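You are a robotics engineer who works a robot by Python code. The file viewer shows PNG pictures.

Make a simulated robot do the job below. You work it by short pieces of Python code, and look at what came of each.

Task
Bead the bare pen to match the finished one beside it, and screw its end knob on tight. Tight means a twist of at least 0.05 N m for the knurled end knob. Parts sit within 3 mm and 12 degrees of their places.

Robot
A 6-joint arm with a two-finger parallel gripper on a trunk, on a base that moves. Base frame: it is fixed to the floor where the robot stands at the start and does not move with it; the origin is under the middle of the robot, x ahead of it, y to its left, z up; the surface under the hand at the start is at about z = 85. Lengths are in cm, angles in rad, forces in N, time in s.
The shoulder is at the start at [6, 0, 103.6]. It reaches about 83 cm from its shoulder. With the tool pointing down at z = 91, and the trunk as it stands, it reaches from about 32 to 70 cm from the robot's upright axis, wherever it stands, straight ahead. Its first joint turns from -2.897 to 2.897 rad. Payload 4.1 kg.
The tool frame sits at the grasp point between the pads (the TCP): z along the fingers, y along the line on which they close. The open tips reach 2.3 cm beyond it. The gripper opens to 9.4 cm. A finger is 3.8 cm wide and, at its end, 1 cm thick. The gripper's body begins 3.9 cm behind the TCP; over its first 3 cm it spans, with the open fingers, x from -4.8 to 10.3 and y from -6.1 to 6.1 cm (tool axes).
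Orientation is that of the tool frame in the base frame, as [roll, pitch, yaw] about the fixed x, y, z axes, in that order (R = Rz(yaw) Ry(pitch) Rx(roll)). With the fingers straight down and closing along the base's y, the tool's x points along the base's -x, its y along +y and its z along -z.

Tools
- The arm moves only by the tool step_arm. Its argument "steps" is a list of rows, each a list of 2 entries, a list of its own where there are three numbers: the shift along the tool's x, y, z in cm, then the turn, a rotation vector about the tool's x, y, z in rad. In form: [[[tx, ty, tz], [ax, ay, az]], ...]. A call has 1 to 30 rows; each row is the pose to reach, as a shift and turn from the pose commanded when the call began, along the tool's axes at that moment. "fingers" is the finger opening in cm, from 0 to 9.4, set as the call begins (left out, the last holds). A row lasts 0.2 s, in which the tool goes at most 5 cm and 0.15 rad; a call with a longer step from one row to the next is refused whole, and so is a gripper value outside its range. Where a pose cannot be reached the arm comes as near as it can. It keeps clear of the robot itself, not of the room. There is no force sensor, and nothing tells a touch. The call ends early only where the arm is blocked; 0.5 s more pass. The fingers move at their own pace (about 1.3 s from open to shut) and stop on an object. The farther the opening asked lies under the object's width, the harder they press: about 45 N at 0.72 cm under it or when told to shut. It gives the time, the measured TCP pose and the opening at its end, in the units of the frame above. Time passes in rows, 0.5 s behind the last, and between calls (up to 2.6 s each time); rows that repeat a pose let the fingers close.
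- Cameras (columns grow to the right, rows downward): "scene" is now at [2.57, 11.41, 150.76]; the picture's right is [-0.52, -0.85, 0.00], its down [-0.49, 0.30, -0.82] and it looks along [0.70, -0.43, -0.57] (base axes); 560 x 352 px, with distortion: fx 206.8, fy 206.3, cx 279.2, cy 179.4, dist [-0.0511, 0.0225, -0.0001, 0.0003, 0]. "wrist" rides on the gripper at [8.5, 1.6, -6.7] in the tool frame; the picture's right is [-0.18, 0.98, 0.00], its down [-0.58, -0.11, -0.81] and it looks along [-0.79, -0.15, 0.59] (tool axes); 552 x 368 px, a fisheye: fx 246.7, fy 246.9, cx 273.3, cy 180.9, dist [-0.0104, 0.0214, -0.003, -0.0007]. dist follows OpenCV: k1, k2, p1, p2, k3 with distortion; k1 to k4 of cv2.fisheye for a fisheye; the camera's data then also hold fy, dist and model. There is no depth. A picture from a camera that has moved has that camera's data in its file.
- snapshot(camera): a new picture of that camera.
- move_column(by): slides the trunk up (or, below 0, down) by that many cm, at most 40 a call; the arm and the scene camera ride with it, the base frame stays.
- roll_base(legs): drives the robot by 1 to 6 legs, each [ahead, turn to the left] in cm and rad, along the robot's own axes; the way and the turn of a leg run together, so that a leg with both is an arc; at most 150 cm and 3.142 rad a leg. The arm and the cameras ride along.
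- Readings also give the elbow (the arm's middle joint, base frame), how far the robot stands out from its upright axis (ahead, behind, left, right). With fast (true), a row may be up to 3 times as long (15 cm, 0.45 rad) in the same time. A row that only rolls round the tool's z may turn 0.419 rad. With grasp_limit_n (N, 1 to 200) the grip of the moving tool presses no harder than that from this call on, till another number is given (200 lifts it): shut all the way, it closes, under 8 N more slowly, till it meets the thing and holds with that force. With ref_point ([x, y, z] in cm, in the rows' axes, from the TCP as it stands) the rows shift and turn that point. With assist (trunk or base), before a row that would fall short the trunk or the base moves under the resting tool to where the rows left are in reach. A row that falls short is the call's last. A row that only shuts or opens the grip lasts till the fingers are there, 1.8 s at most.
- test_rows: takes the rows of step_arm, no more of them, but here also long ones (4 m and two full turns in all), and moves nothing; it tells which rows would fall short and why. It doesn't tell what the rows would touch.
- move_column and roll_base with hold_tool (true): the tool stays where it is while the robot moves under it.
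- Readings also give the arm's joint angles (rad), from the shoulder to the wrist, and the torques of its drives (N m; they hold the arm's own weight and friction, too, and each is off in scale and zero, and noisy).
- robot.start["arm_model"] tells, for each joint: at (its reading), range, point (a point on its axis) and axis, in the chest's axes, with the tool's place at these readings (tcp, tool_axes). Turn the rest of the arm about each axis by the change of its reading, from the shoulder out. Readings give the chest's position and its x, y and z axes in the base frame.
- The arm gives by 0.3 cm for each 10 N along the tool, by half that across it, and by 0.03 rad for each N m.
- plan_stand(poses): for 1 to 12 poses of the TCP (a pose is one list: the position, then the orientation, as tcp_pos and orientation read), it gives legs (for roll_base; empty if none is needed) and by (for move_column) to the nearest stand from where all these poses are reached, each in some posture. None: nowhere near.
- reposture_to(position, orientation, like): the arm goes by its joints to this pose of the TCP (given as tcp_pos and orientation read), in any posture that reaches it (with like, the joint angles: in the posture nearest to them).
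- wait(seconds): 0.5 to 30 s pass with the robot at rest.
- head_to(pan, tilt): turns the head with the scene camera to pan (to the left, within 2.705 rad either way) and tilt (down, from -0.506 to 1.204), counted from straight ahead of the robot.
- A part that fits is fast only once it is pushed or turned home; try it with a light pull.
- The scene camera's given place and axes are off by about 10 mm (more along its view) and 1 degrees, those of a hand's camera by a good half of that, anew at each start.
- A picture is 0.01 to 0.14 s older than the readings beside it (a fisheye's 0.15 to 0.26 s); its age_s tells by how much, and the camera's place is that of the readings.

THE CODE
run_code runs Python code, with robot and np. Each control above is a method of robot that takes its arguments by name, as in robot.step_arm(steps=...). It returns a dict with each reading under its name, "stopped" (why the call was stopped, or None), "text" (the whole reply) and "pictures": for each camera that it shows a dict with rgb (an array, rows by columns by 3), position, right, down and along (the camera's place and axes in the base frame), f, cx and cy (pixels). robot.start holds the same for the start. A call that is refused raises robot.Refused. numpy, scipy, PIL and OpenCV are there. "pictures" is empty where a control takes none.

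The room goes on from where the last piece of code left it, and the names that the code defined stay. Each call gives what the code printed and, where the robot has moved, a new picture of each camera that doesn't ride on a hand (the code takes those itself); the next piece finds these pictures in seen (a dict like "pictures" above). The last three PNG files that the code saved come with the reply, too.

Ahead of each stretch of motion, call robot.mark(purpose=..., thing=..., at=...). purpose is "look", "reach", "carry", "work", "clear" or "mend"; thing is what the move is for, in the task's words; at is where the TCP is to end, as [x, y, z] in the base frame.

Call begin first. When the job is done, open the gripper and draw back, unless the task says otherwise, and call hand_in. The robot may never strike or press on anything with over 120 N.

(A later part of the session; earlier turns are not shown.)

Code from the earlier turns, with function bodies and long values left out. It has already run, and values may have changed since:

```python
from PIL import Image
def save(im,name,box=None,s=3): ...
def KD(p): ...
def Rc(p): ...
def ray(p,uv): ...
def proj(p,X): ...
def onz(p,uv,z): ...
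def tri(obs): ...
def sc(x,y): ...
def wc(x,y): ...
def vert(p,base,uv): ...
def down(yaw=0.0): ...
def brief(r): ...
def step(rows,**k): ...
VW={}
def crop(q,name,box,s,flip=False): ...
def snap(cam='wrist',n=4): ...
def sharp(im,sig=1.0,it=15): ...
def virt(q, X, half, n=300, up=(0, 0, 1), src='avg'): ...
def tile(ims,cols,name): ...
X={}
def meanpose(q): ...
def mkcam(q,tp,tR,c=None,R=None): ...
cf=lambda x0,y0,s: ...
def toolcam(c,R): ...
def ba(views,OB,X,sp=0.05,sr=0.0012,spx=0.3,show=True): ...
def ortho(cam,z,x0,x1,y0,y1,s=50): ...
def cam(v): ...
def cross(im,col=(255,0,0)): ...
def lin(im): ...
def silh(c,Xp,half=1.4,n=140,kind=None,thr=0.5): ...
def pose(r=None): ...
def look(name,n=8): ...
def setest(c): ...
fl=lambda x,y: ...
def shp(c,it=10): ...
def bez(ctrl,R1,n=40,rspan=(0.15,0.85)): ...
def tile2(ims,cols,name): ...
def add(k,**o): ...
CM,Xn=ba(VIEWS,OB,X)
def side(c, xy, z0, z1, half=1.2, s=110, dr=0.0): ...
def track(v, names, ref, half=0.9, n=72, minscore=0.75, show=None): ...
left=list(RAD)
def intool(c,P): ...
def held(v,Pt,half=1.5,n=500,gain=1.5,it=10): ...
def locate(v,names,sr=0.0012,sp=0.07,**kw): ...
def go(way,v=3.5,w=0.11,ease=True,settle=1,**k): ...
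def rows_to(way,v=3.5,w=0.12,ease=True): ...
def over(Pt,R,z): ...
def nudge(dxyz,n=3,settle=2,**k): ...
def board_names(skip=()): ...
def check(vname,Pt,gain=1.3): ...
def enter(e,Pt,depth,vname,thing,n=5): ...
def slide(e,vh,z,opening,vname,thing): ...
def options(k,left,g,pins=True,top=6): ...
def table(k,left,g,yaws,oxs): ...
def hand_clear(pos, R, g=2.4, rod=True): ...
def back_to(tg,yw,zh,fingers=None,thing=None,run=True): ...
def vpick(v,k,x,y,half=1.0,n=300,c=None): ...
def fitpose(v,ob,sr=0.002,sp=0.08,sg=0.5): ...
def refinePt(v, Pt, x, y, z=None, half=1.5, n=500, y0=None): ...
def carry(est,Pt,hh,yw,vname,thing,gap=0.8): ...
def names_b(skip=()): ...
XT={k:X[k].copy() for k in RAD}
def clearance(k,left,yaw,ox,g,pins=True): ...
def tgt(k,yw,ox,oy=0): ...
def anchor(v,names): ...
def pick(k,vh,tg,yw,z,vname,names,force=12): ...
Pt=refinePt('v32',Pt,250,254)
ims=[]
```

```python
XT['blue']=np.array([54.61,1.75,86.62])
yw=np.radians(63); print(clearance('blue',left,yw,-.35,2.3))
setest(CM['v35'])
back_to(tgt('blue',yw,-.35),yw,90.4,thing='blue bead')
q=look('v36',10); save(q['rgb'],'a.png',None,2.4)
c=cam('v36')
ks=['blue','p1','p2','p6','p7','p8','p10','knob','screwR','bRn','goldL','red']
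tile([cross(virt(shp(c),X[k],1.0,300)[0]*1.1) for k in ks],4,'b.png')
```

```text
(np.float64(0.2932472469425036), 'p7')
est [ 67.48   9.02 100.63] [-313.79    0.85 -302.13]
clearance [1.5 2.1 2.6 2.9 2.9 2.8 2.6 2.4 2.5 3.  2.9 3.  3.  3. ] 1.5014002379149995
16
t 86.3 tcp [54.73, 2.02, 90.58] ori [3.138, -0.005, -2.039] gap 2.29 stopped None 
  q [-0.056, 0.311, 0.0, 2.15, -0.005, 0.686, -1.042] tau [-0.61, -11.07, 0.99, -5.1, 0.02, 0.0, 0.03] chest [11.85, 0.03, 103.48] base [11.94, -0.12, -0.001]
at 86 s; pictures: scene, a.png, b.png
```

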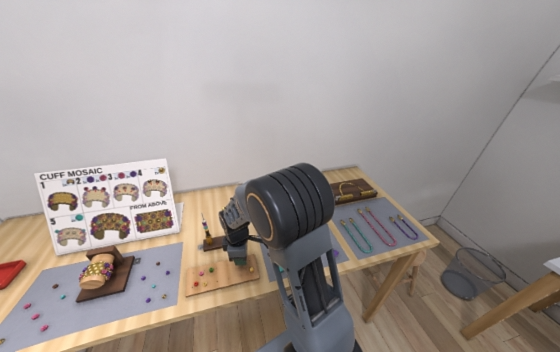

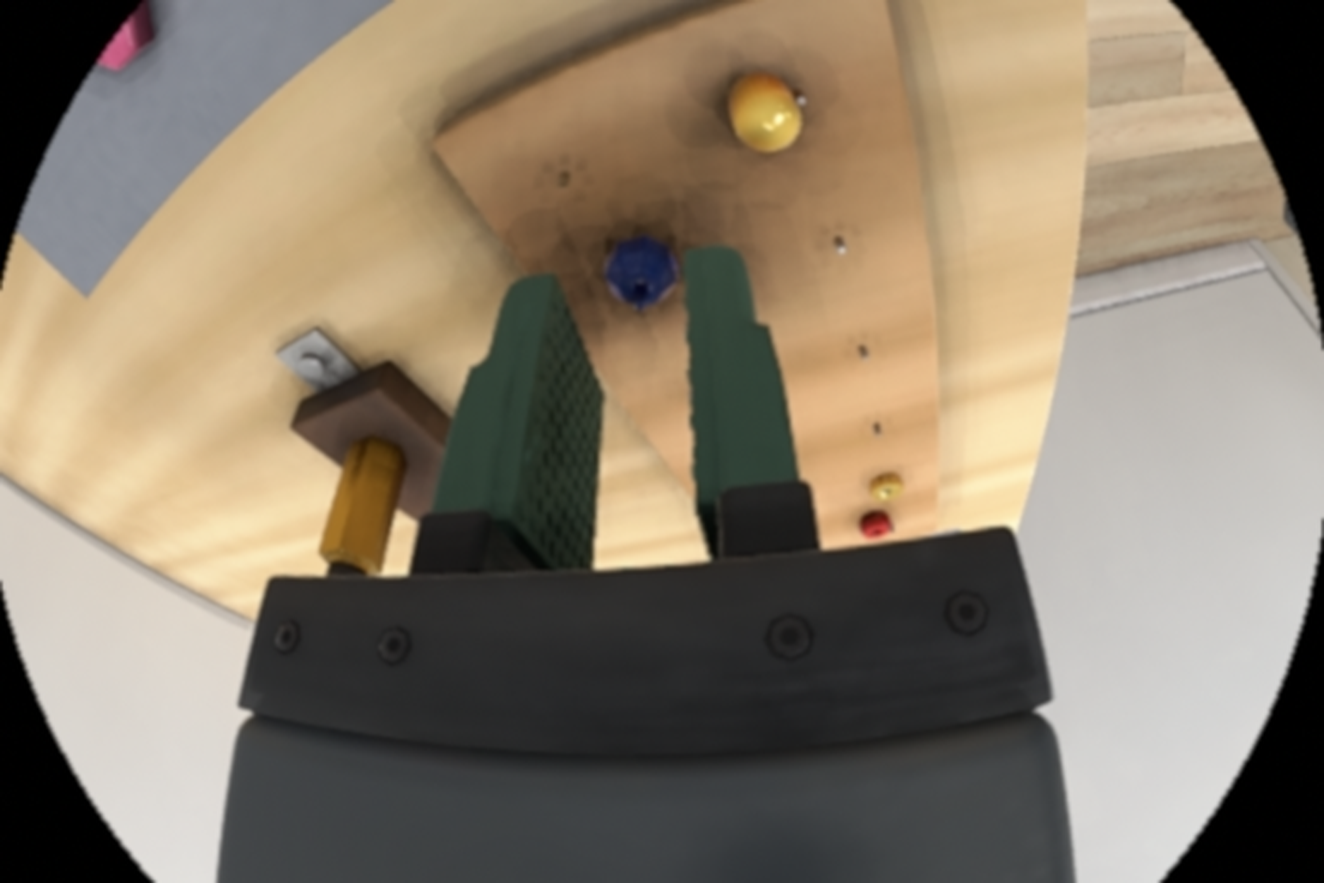

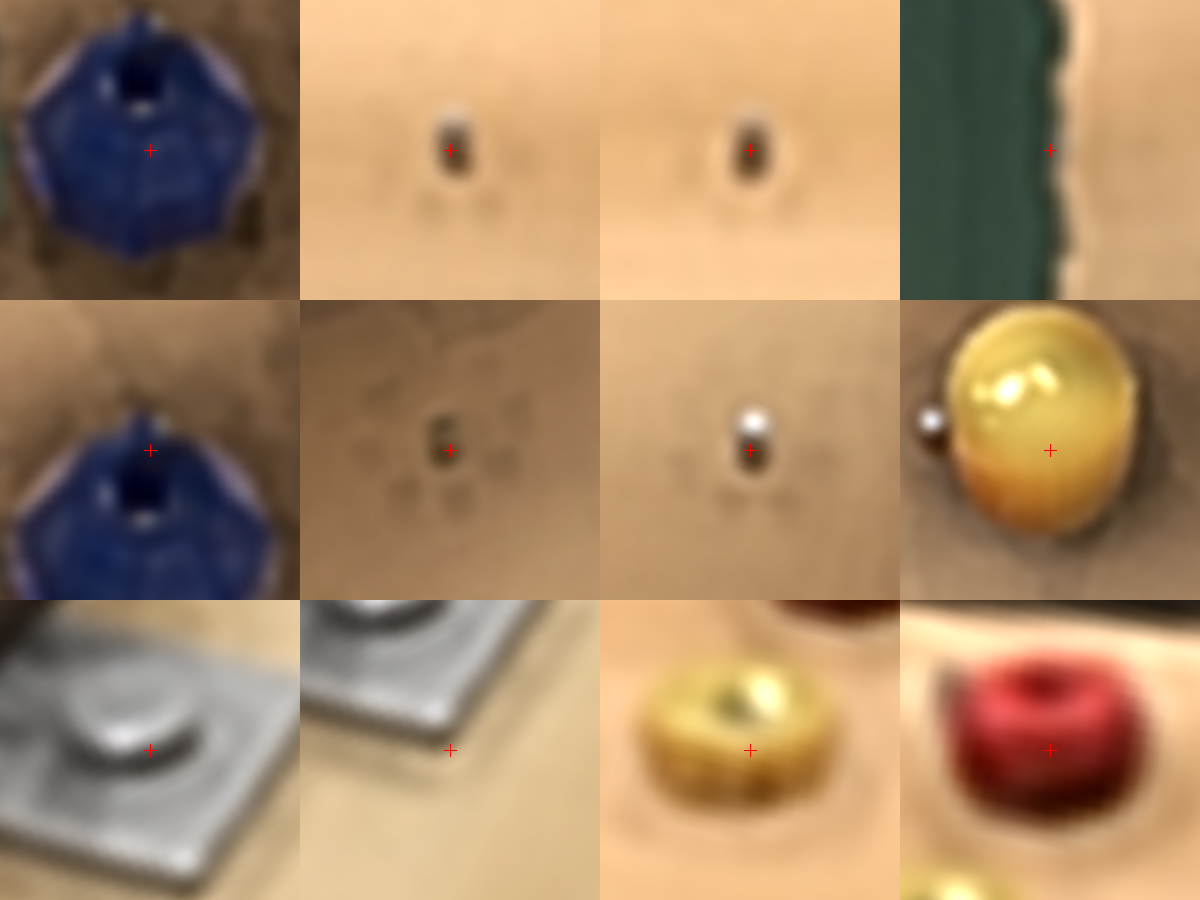

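```python
ob={k:vpick('v36',k,*u) for k,u in {'p1':(455,146),'p2':(751,147),'p8':(444,440),'p10':(753,440),'red':(1048,738),'goldL':(738,738),'bRn':(440,730)}.items()}
ub=vpick('v36','blue',139,137)
c=fitpose('v36',ob); print(onz(c,ub,86.62))
XT['blue']=onz(c,ub,86.62)
nm=['p1','p2','p8','p10','red','goldL','bRn','screwR','matc','knob']; anchor('v36',nm)
Pt=pick('blue','v36',tgt('blue',yw,-.35),yw,88.45,'v37',nm,force=10)
Pt[1]=0
tile([held('v37',Pt,gain=2.2)],1,'b.png')
```

```text
v36 tp [54.76  1.98 90.54] d [-0.02 -0.05 -0.04] [ 0.03  0.14 -0.12] | p1 0.5,0.4 p2 0.2,0.5 p8 -0.3,-0.0 p10 0.0,-0.1 red -0.1,-0.2 goldL -0.9,-0.1 bRn 0.3,-0.8
[54.58  1.79 86.62]
est [54.76  1.98 90.54] [ 313.58   -0.39 -203.96]
t 87.5 tcp [54.64, 2.23, 88.5] ori [-3.138, 0.002, -2.039] gap 2.29 stopped None 
  q [-0.059, 0.358, 0.0, 2.169, -0.002, 0.609, -1.042] tau [-0.52, -11.9, 1.0, -4.89, 0.02, -0.01, 0.04] chest [11.86, 0.03, 103.48] base [11.94, -0.12, -0.001]
t 88.6 tcp [54.77, 2.02, 88.49] ori [-3.138, 0.002, -2.039] gap 1.48 stopped None 
  q [-0.058, 0.36, 0.0, 2.166, -0.002, 0.609, -1.042] tau [-0.42, -12.0, 0.96, -5.23, 0.05, 0.12, 0.0] chest [11.86, 0.03, 103.48] base [11.94, -0.12, -0.001]
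v37 tp [54.68  2.14 88.4 ] +- [0.01 0.02 0.02] d [-0.07  0.06 -0.09] [ 0.03  0.23 -0.03] | p1 -0.1,-0.1 p2 0.0,0.1 p8 -7.8,6.1 p10 0.0,-0.7 bRn 0.1,0.4 screwR 0.7,-0.7 matc -0.1,-0.3 knob 0.5,0.0
in tool [ 0.36 -0.06  1.78]
at 89 s; pictures: scene, b.png
```

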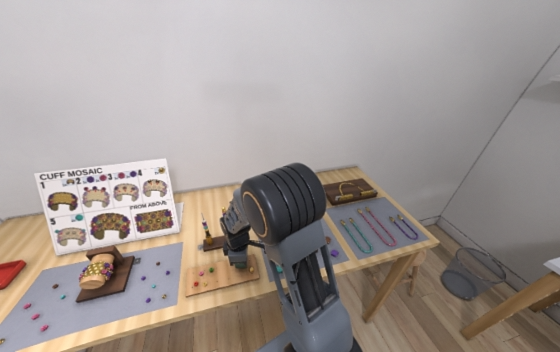

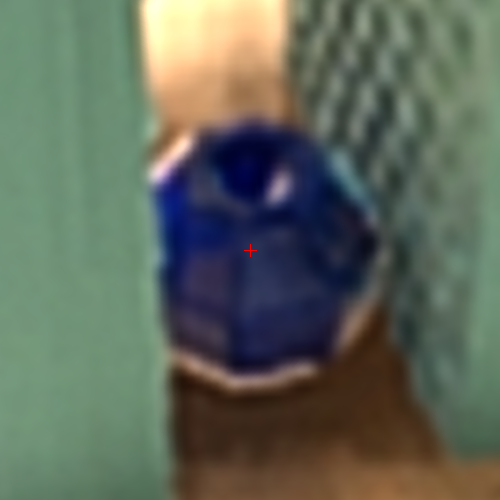

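```python
Pt=refinePt('v37',Pt,250,253); print(Pt)
e=carry(CM['v37'],Pt,.74,0.0,'v38','blue bead')
left.remove('blue')
```

```text
[0.39 0.   1.78]
est [54.68  2.14 88.4 ] [-313.93    0.2  -203.81]
clearance [3.2 3.3 3.1 3.2 3.7 5.  5.5 4.6 3.9 3.5 3.1 2.5 1.8 1. ] 0.9911747666788502
17
t 92.5 tcp [68.77, 9.01, 105.47] ori [-3.14, 0.002, 3.134] gap 1.48 stopped None 
  q [-0.176, 0.508, 0.0, 1.346, -0.002, 1.286, 0.183] tau [-0.66, -16.59, 1.0, -7.05, 0.06, 0.0, 0.0] chest [11.85, 0.03, 103.48] base [11.94, -0.12, -0.001]
v38 tp [ 68.85   9.01 105.49] +- [0.04 0.05 0.04] d [0.05 0.04 0.02] [ 0.35 -0.08  0.07] | gemp 0.1,-0.0 gemg 0.0,0.1 matc -0.4,-0.3 screwR 0.3,-0.0 screwL -0.2,0.2 hfl -0.3,-0.2 bRn -0.2,0.4 bRf 0.6,0.1 bLn -0.1,0.0 bLf 0.2,-0.1 matL 0.1,-0.0 brown 0.4,0.0
rod - bead [0.1  0.05 1.62]
at 93 s; pictures: scene, b.png
```

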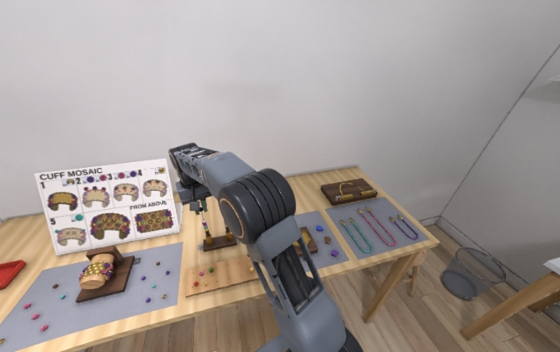

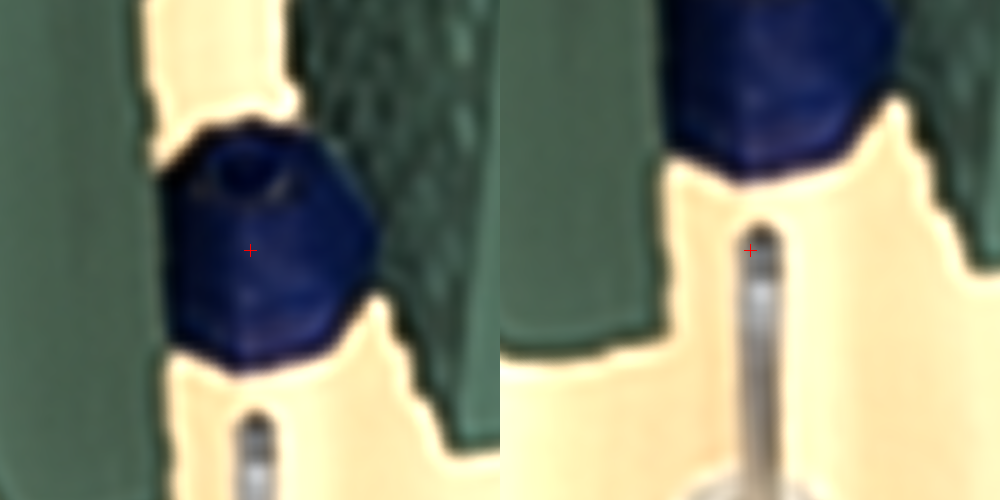

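```python
e=enter([0.02,-0.01],Pt,1.6,'v39','blue bead')
```

```text
t 94.0 tcp [68.73, 8.92, 103.97] ori [-3.14, 0.002, 3.134] gap 1.48 stopped None 
  q [-0.176, 0.517, 0.0, 1.379, -0.002, 1.244, 0.183] tau [-0.64, -16.4, 0.9, -7.29, 0.05, 0.09, 0.02] chest [11.85, 0.03, 103.48] base [11.94, -0.12, -0.001]
v39 tp [ 68.82   8.95 103.91] +- [0.04 0.05 0.04] d [ 0.    0.04 -0.02] [ 0.35 -0.03  0.08] | gemp 0.1,-0.0 gemg 0.0,-0.1 matc -0.4,-0.2 screwR 0.3,0.2 screwL -0.3,0.0 hfl 0.0,-0.1 bRn -0.3,0.3 bRf 0.4,0.0 bLn -0.2,0.0 bLf 0.2,-0.1 matL 0.0,0.0 brown 0.4,-0.1
rod - bead [0.06 0.11 0.05]
at 94 s; pictures: scene, b.png
```

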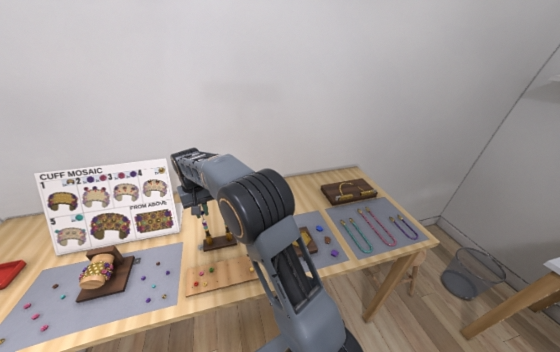

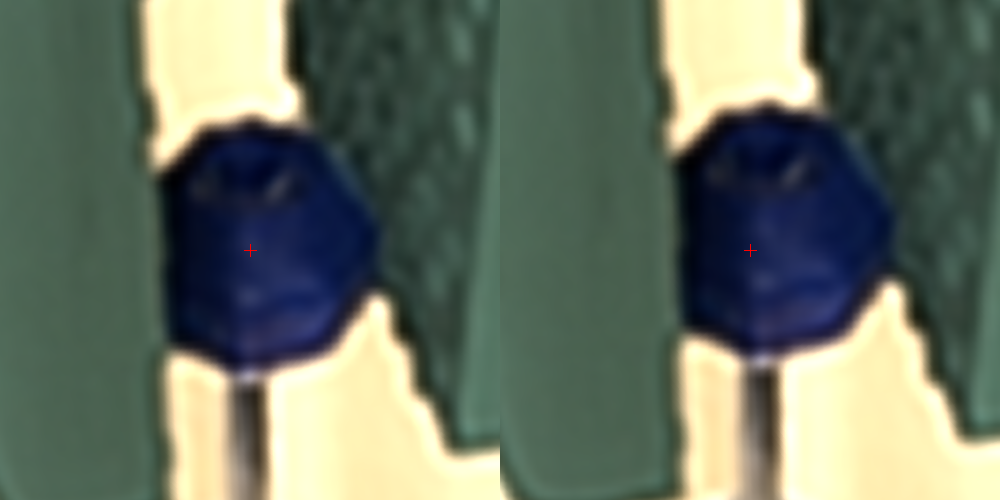

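```python
slide([0,0.04,0],'v39',101.5,2.15,'v40','blue bead')
Image.open('b.png').save('c.png')
table('pinkL',left,2.15,range(-75,-40,5),[0,.15,.3,.45,.6,.75])
ims=[]
for v in ['v3','v16','v26']: ims.append(ortho(shp(CM[v]),86.68,55.8,59.8,13.2,17.2,s=110)[:439,:439])
tile(ims,3,'a.png')
```

```text
est [ 68.82   8.95 103.91] [313.83   0.26 313.58]
t 95.0 tcp [68.67, 9.01, 101.42] ori [-3.14, 0.002, 3.134] gap 1.48 stopped None 
  q [-0.176, 0.536, 0.0, 1.424, -0.002, 1.18, 0.183] tau [-0.86, -16.85, 1.03, -7.12, 0.02, 0.03, 0.05] chest [11.86, 0.03, 103.48] base [11.94, -0.12, -0.001]
t 95.8 tcp [68.66, 9.02, 101.43] ori [-3.14, 0.002, 3.134] gap 2.2 stopped None 
  q [-0.176, 0.536, 0.0, 1.424, -0.003, 1.18, 0.183] tau [-0.66, -16.18, 0.97, -7.28, 0.03, 0.08, 0.02] chest [11.85, 0.03, 103.48] base [11.94, -0.12, -0.001]
v40 tp [ 68.75   8.99 101.37] +- [0.04 0.04 0.04] d [-0.01 -0.02 -0.06] [ 0.25 -0.05  0.09] | gemp 0.3,0.0 gemg 0.1,-0.3 matc -0.4,0.0 screwR 0.4,0.2 screwL -0.3,-0.2 hfl -0.2,-0.2 bRn -0.2,0.3 bRf 0.5,0.2 bLn -0.4,-0.3 bLf 0.2,-0.2 matL -0.0,0.3 brown 0.5,0.1
             0.00        0.15        0.30        0.45        0.60        0.75
  -75 -0.01 p4    -0.01 p4    -0.01 p4    -0.05 red   -0.20 red   -0.35 red  
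  -70  0.14 p4     0.14 p4     0.14 p4     0.11 red   -0.04 red   -0.19 red  
  -65  0.11 green  0.26 green  0.26 p4     0.25 red    0.10 red   -0.05 red  
  -60 -0.07 green  0.08 green  0.23 green  0.37 red    0.22 red    0.07 red  
  -55 -0.20 green -0.06 green  0.08 green  0.22 green  0.31 red    0.16 red  
  -50 -0.22 green -0.13 green -0.02 green  0.11 green  0.22 p5     0.23 red  
  -45 -0.12 green -0.09 green -0.03 green  0.02 p5     0.10 p5     0.20 goldL
at 96 s; pictures: scene, b.png, c.png, a.png
```

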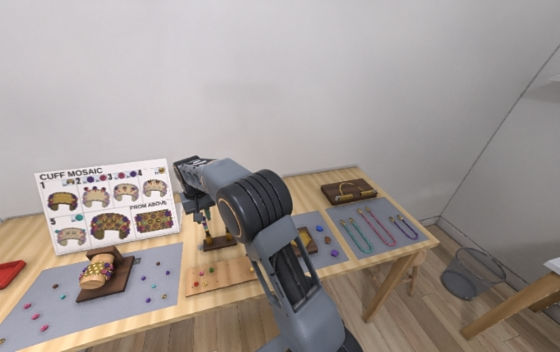

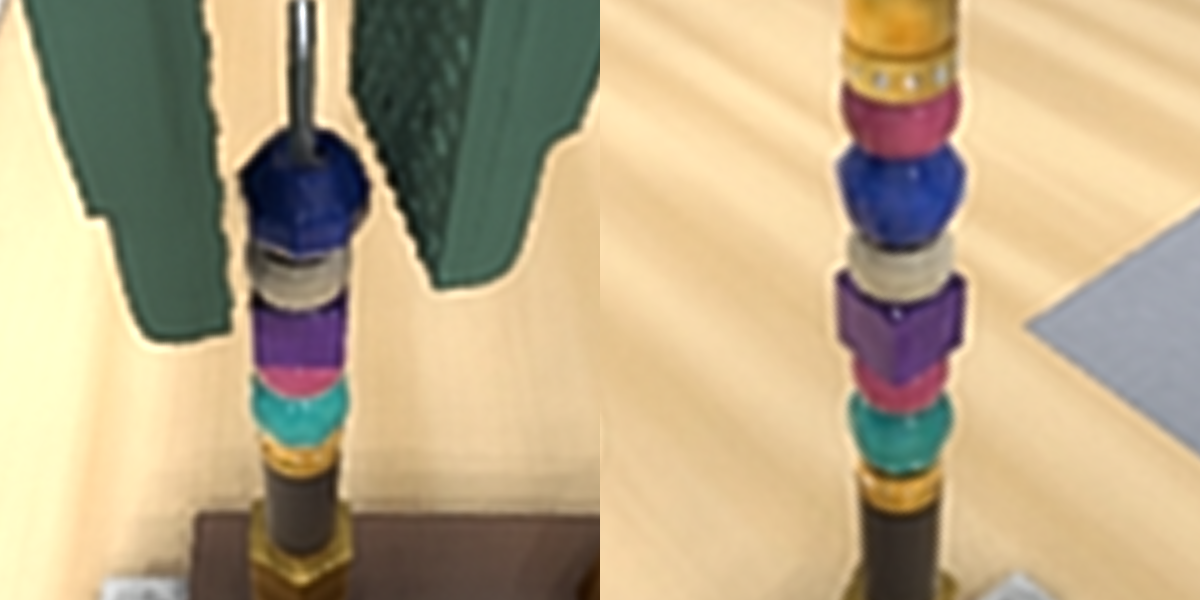

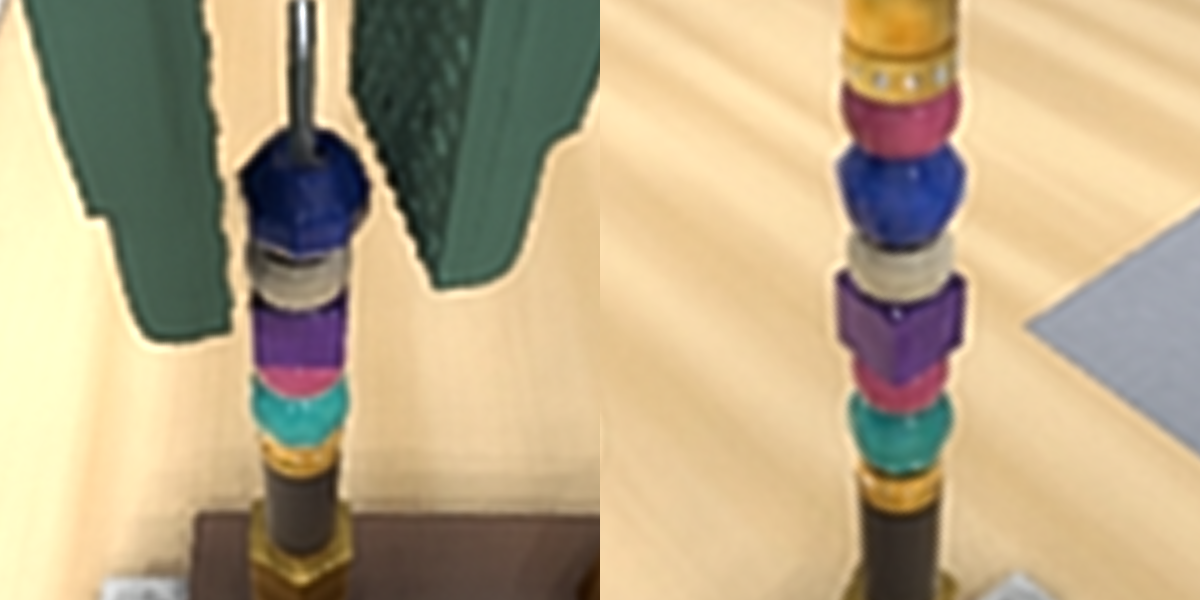

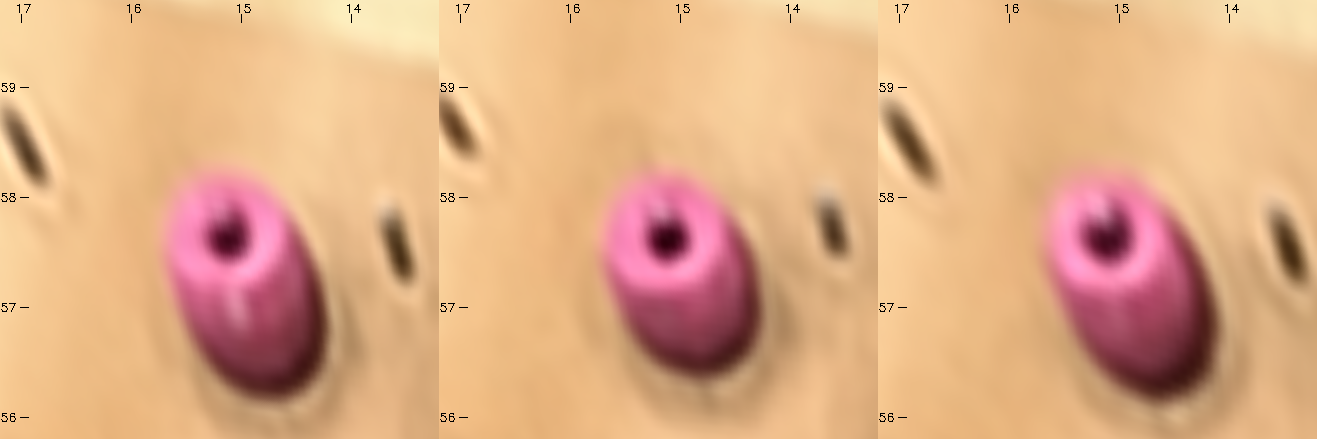

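```python
XT['pinkL']=np.array([57.72,15.13,86.27])
yw=np.radians(-60); print(clearance('pinkL',left,yw,.45,2.2))
setest(CM['v40'])
back_to(tgt('pinkL',yw,.45),yw,90.2,thing='second pink bead')
q=look('v41',10); save(q['rgb'],'a.png',None,2.4)
c=cam('v41')
ks=['pinkL','p1','p2','p3','p4','p5','green','red','goldL','screwL','bLn','bc1']
tile([cross(virt(shp(c),X[k],1.0,300)[0]*1.0) for k in ks],4,'b.png')
```

```text
(np.float64(0.35560676627674437), 'green')
est [ 68.75   8.99 101.37] [313.97   0.32 313.53]
clearance [2.2 2.8 1.7 3.4 4.3 5.5 5.8 5.9 5.6 5.4 4.8 4.6 4.6 4.6] 1.084724252651096
17
t 99.7 tcp [57.43, 15.44, 90.31] ori [-3.135, 0.003, 2.095] gap 2.2 stopped None 
  q [-0.375, 0.452, 0.0, 1.936, -0.007, 0.763, 1.426] tau [-0.59, -14.28, 0.91, -5.82, 0.05, 0.09, 0.03] chest [11.85, 0.03, 103.48] base [11.94, -0.12, -0.001]
at 100 s; pictures: scene, a.png, b.png
```

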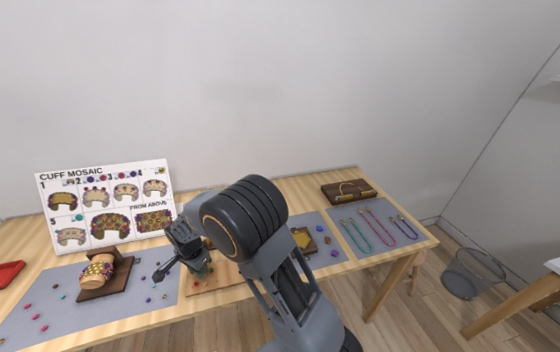

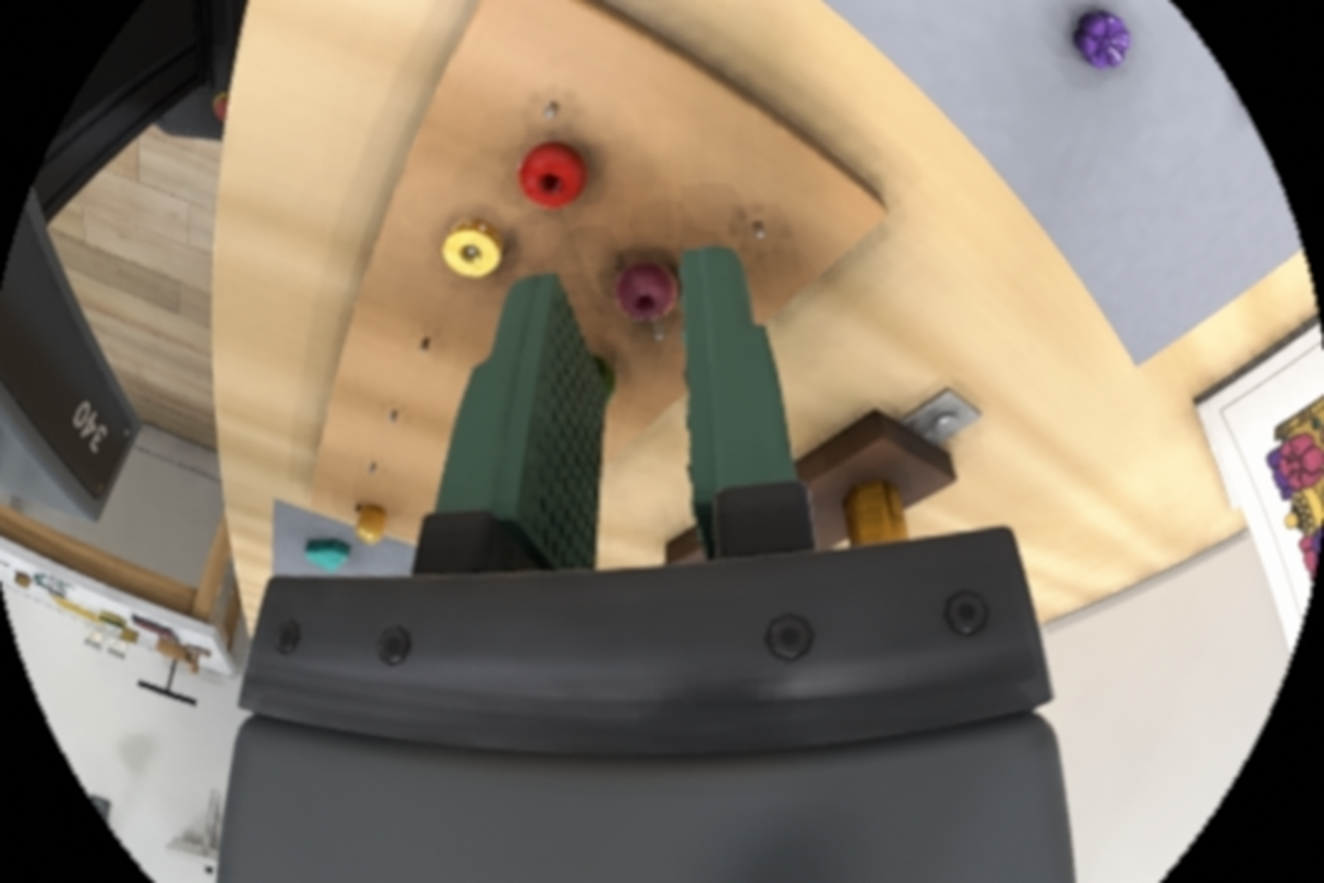

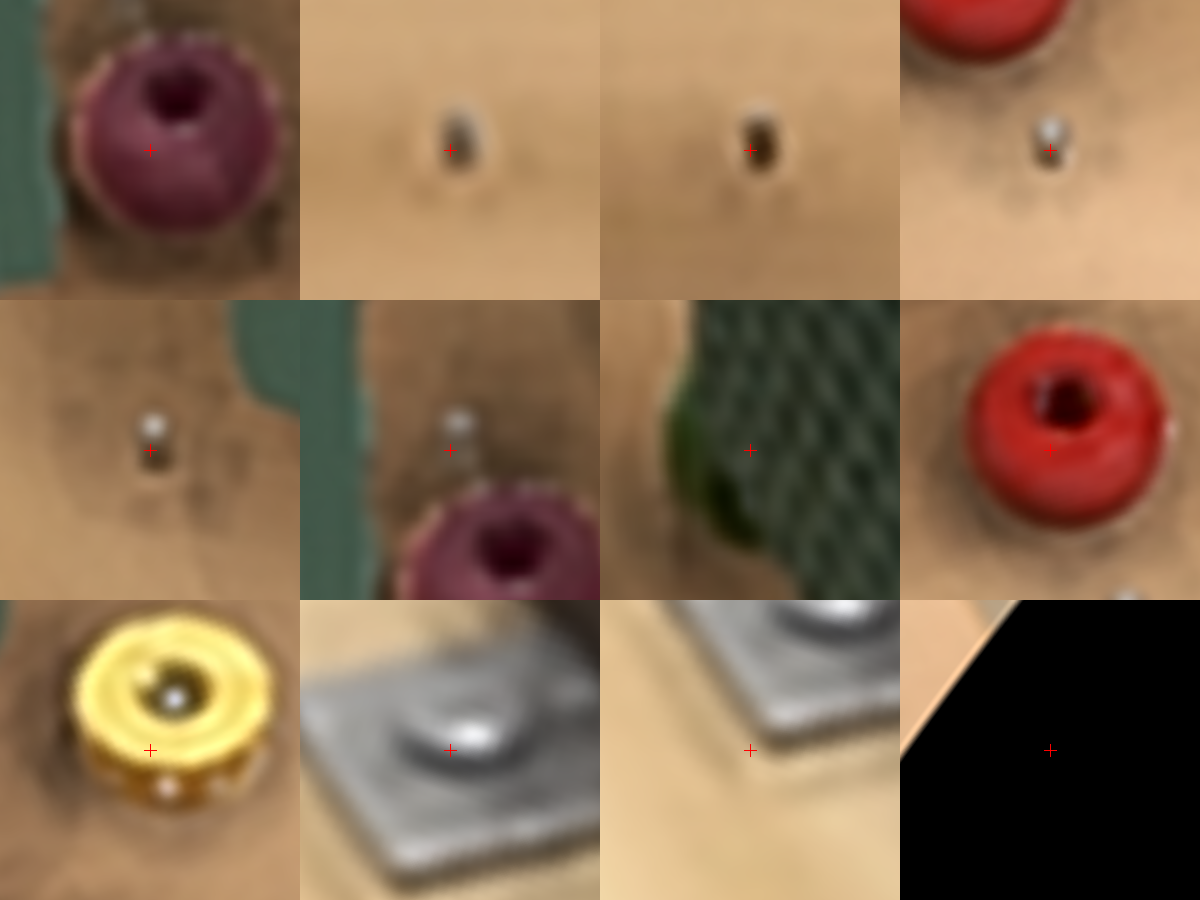

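```python
ob={k:vpick('v41',k,*u) for k,u in {'p1':(459,140),'p2':(760,140),'p3':(1050,142),'p4':(155,442),'p5':(459,440),'bLn':(772,738)}.items()}
upk=vpick('v41','pinkL',176,134); ur=vpick('v41','red',1067,428); ug=vpick('v41','goldL',174,691)
c=fitpose('v41',ob); print(onz(c,upk,86.27),onz(c,ur,86.27),onz(c,ug,86.32))
XT['pinkL']=onz(c,upk,86.27); XT['red']=onz(c,ur,86.27)
print([clearance('pinkL',left,yw,o,2.2) for o in(.35,.45,.55)])
nm=['p1','p2','p3','p4','p10','red','goldL','bLn','screwL','matL','knob']; anchor('v41',nm)
```

```text
v41 tp [57.47 15.52 90.31] d [ 0.03  0.04 -0.05] [0.04 0.02 0.43] | p1 0.1,0.0 p2 0.4,0.1 p3 -0.3,-0.0 p4 -0.3,0.1 p5 0.2,-0.0 bLn 0.5,-0.5
[57.68 15.13 86.27] [54.98 17.48 86.27] [53.63 15.07 86.32]
[(np.float64(0.2791745513259143), 'green'), (np.float64(0.3532167101258824), 'red'), (np.float64(0.2532167101258841), 'red')]
at 100 s; pictures: none, as the robot has not moved
```

```python
Pt=pick('pinkL','v41',tgt('pinkL',yw,.44),yw,88.28,'v42',nm)
Pt[1]=0
tile([held('v42',Pt,gain=1.8)],1,'b.png'); save(VW['v42']['rgb'],'a.png',None,2.4)
```

```text
est [57.47 15.52 90.31] [-313.59    0.39  209.89]
t 100.7 tcp [57.49, 15.5, 88.43] ori [3.138, 0.0, 2.092] gap 2.2 stopped None 
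  q [-0.374, 0.494, 0.0, 1.946, 0.002, 0.702, 1.419] tau [-0.35, -13.85, 0.92, -5.39, 0.08, -0.06, -0.01] chest [11.85, 0.02, 103.48] base [11.94, -0.12, -0.001]
t 101.8 tcp [57.48, 15.51, 88.4] ori [3.14, 0.0, 2.092] gap 1.36 stopped None 
  q [-0.374, 0.494, 0.0, 1.946, 0.0, 0.702, 1.421] tau [-0.7, -13.99, 0.95, -5.72, 0.09, 0.01, 0.03] chest [11.85, 0.03, 103.48] base [11.94, -0.12, -0.001]
v42 tp [57.49 15.52 88.22] +- [0.01 0.02 0.02] d [-0.01  0.03 -0.14] [0.07 0.01 0.51] | p1 0.1,0.2 p2 -0.1,0.4 p3 -0.2,0.6 p10 0.2,-0.3 red 0.0,-0.5 goldL 0.1,-0.5 bLn 0.2,0.5 screwL -0.3,-0.5 matL 0.1,-0.1
in tool [-0.42 -0.03  1.95]
at 102 s; pictures: scene, b.png, a.png
```

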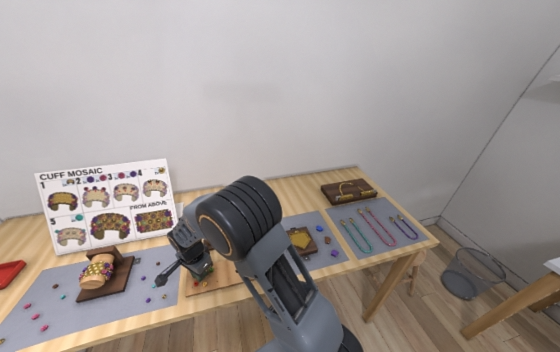

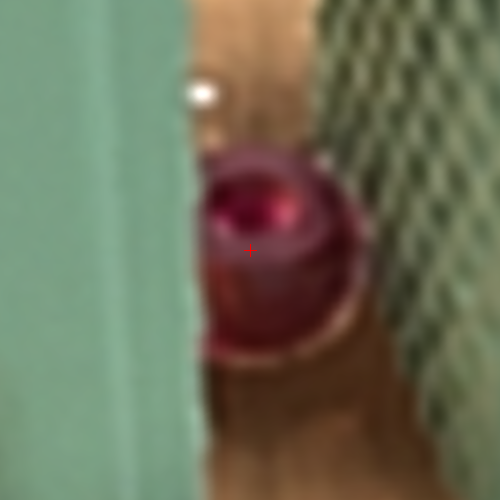

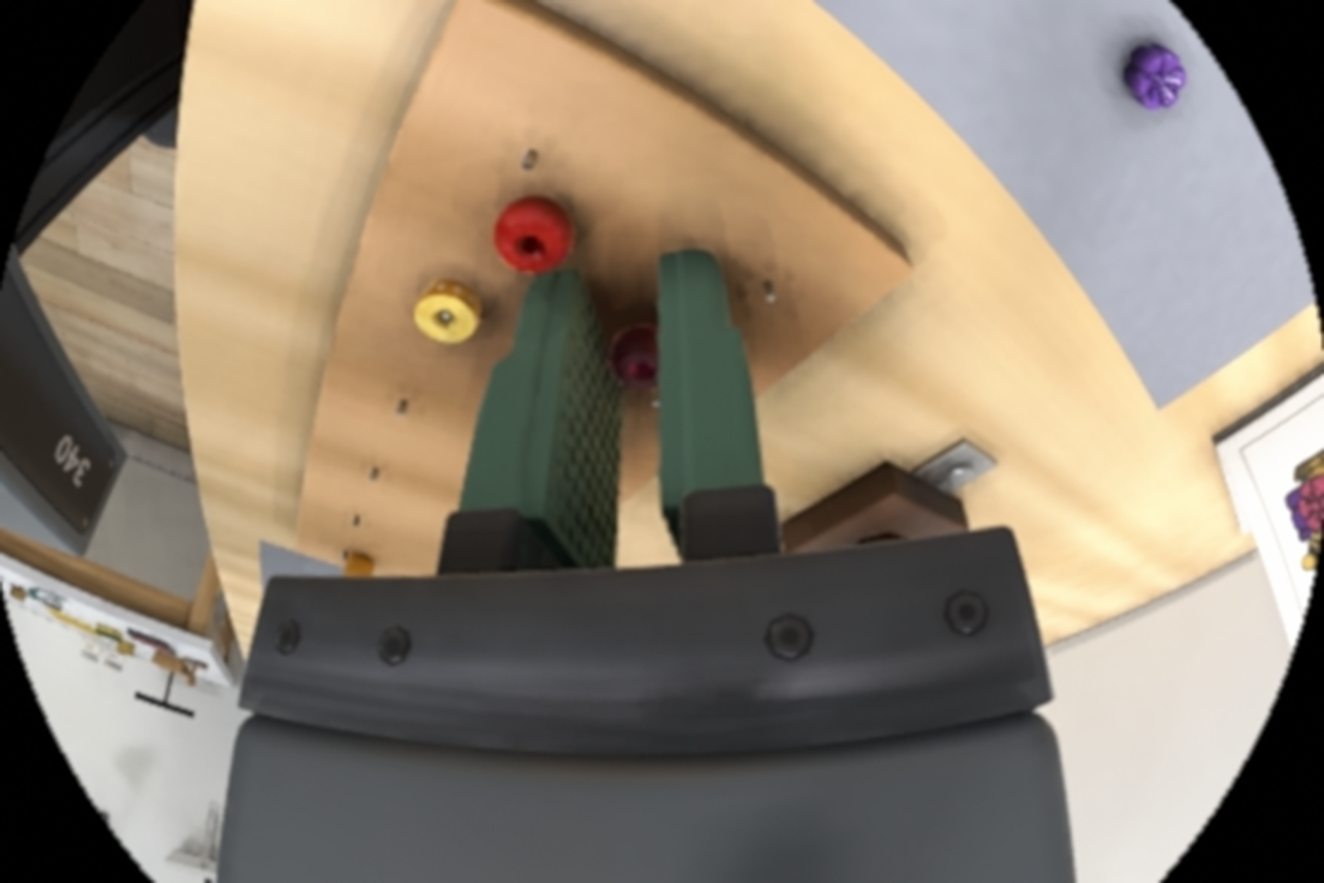

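```python
Pt=refinePt('v42',Pt,250,253,1.98); print(Pt)
e=carry(CM['v42'],Pt,.42,0.0,'v43','second pink bead')
left.remove('pinkL')
```

```text
[-0.42 -0.    1.98]
est [57.49 15.52 88.22] [313.89   0.05 209.87]
clearance [4.7 4.6 4.8 5.4 6.2 7.3 6.8 6.  5.  4.  3.  2.4 1.7 0.9] 0.8700000000000019
17
t 105.7 tcp [67.81, 8.92, 105.62] ori [3.138, -0.003, 3.137] gap 1.36 stopped None 
  q [-0.176, 0.478, 0.0, 1.388, 0.005, 1.279, 0.18] tau [-0.74, -16.27, 1.0, -7.17, 0.05, 0.01, 0.05] chest [11.85, 0.03, 103.48] base [11.94, -0.12, -0.001]
v43 tp [ 67.9    8.94 105.58] +- [0.04 0.04 0.03] d [ 0.03  0.01 -0.04] [ 0.37 -0.08 -0.02] | gemp 0.1,0.1 gemg 0.1,-0.0 matc -0.3,-0.1 screwR 0.1,0.1 screwL -0.1,0.2 hfl -0.2,-0.2 bRn -0.0,-0.0 bRf 0.2,-0.1 bLn -0.4,0.1 bLf 0.3,-0.2 matL 0.0,0.2 brown 0.2,-0.0
rod - bead [-0.06  0.11  1.52]
at 106 s; pictures: scene, b.png
```

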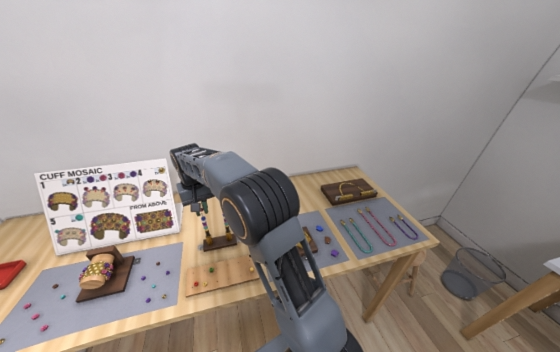

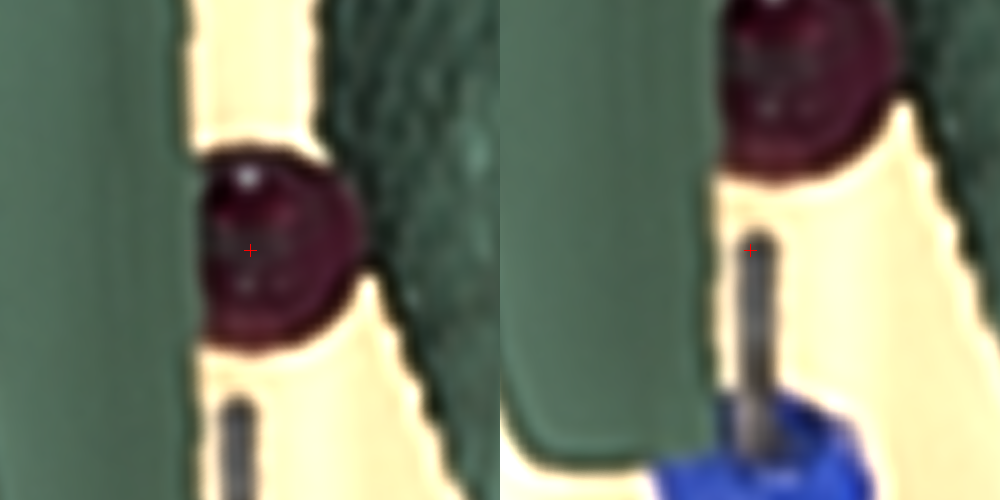

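```python
e=enter([-0.07,0.06],Pt,1.7,'v44','second pink bead')
```

```text
t 107.2 tcp [67.91, 8.88, 103.76] ori [3.138, -0.003, 3.137] gap 1.36 stopped None 
  q [-0.176, 0.492, 0.0, 1.421, 0.005, 1.232, 0.18] tau [-0.6, -16.29, 0.96, -7.41, 0.05, 0.1, 0.05] chest [11.85, 0.03, 103.48] base [11.94, -0.12, -0.001]
v44 tp [ 67.91   8.94 103.74] +- [0.04 0.04 0.03] d [-0.    0.05  0.02] [ 0.32 -0.04 -0.03] | gemp 0.1,0.1 gemg 0.0,-0.1 matc -0.5,0.0 screwR 0.4,0.1 screwL -0.1,0.0 hfl -0.1,-0.3 bRn -0.1,-0.0 bRf 0.2,-0.2 bLn -0.2,-0.1 bLf 0.0,0.1 matL 0.0,0.3 brown 0.4,0.0
rod - bead [-0.05  0.13 -0.33]
at 107 s; pictures: scene, b.png
```

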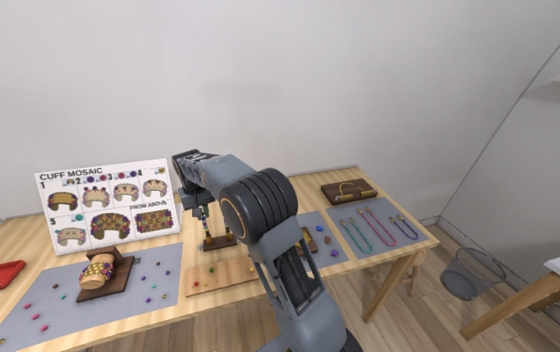

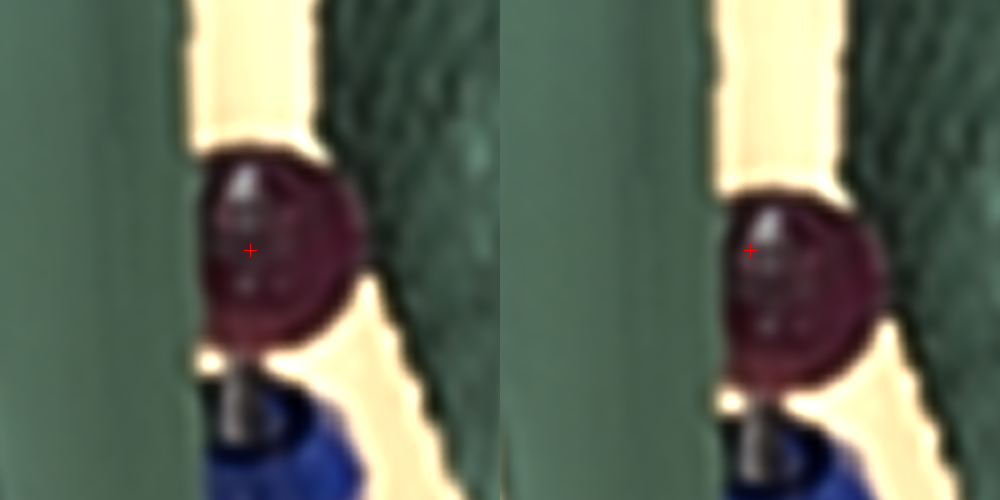

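```python
slide([-0.03,0.08,0],'v44',102.9,2.1,'v45','second pink bead')
Image.open('b.png').save('c.png')
XT['goldL']=np.array([53.67,15.12,86.1])
yw=np.radians(45); print(clearance('goldL',left,yw,.5,2.1))
setest(CM['v45'])
back_to(tgt('goldL',yw,.5),yw,90.0,thing='second gold spacer')
q=look('v46',10); save(q['rgb'],'a.png',None,2.4)
c=cam('v46')
ks=['goldL','p1','p2','p3','p4','p5','p6','p7','p9','p10','green','bc1']
tile([cross(virt(shp(c),X[k],1.0,300)[0]*1.0) for k in ks],4,'b.png')
```

```text
est [ 67.91   8.94 103.74] [313.32  -0.29 313.64]
t 108.1 tcp [67.9, 9.06, 103.14] ori [3.138, -0.005, 3.137] gap 1.36 stopped None 
  q [-0.178, 0.501, 0.0, 1.433, 0.005, 1.211, 0.182] tau [-0.37, -16.47, 1.02, -7.19, 0.05, -0.01, 0.0] chest [11.85, 0.03, 103.48] base [11.94, -0.12, -0.001]
t 108.6 tcp [67.9, 9.06, 103.13] ori [3.138, -0.005, 3.137] gap 2.06 stopped None 
  q [-0.178, 0.501, 0.0, 1.435, 0.003, 1.211, 0.182] tau [-0.64, -15.74, 0.99, -7.26, 0.04, 0.08, 0.04] chest [11.85, 0.03, 103.48] base [11.94, -0.12, -0.001]
v45 tp [ 67.93   9.04 102.91] +- [0.04 0.04 0.04] d [ 0.01 -0.03 -0.14] [ 0.26 -0.09 -0.14] | gemp 0.2,0.0 gemg 0.0,-0.2 matc -0.3,0.1 screwR 0.3,0.2 screwL -0.5,0.1 hfl -0.1,-0.1 bRn 0.0,-0.0 bRf 0.2,-0.1 bLn -0.6,-0.2 bLf 0.1,-0.2 matL -0.1,0.3 brown 0.3,0.2
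(np.float64(0.5116753934186958), 'red')
est [ 67.93   9.04 102.91] [313.43  -0.3  313.62]
clearance [3.4 3.7 3.  4.8 6.  6.9 6.7 6.6 6.7 7.  7.1 7.2 7.3 7.3] 2.2684478676383693
15
t 112.1 tcp [53.25, 14.91, 89.98] ori [-3.137, -0.001, -2.358] gap 2.06 stopped None 
  q [-0.398, 0.358, 0.0, 2.101, -0.009, 0.682, -0.379] tau [-0.63, -12.77, 0.94, -5.43, 0.03, 0.12, 0.03] chest [11.85, 0.03, 103.48] base [11.94, -0.12, -0.001]
at 112 s; pictures: scene, c.png, a.png, b.png
```

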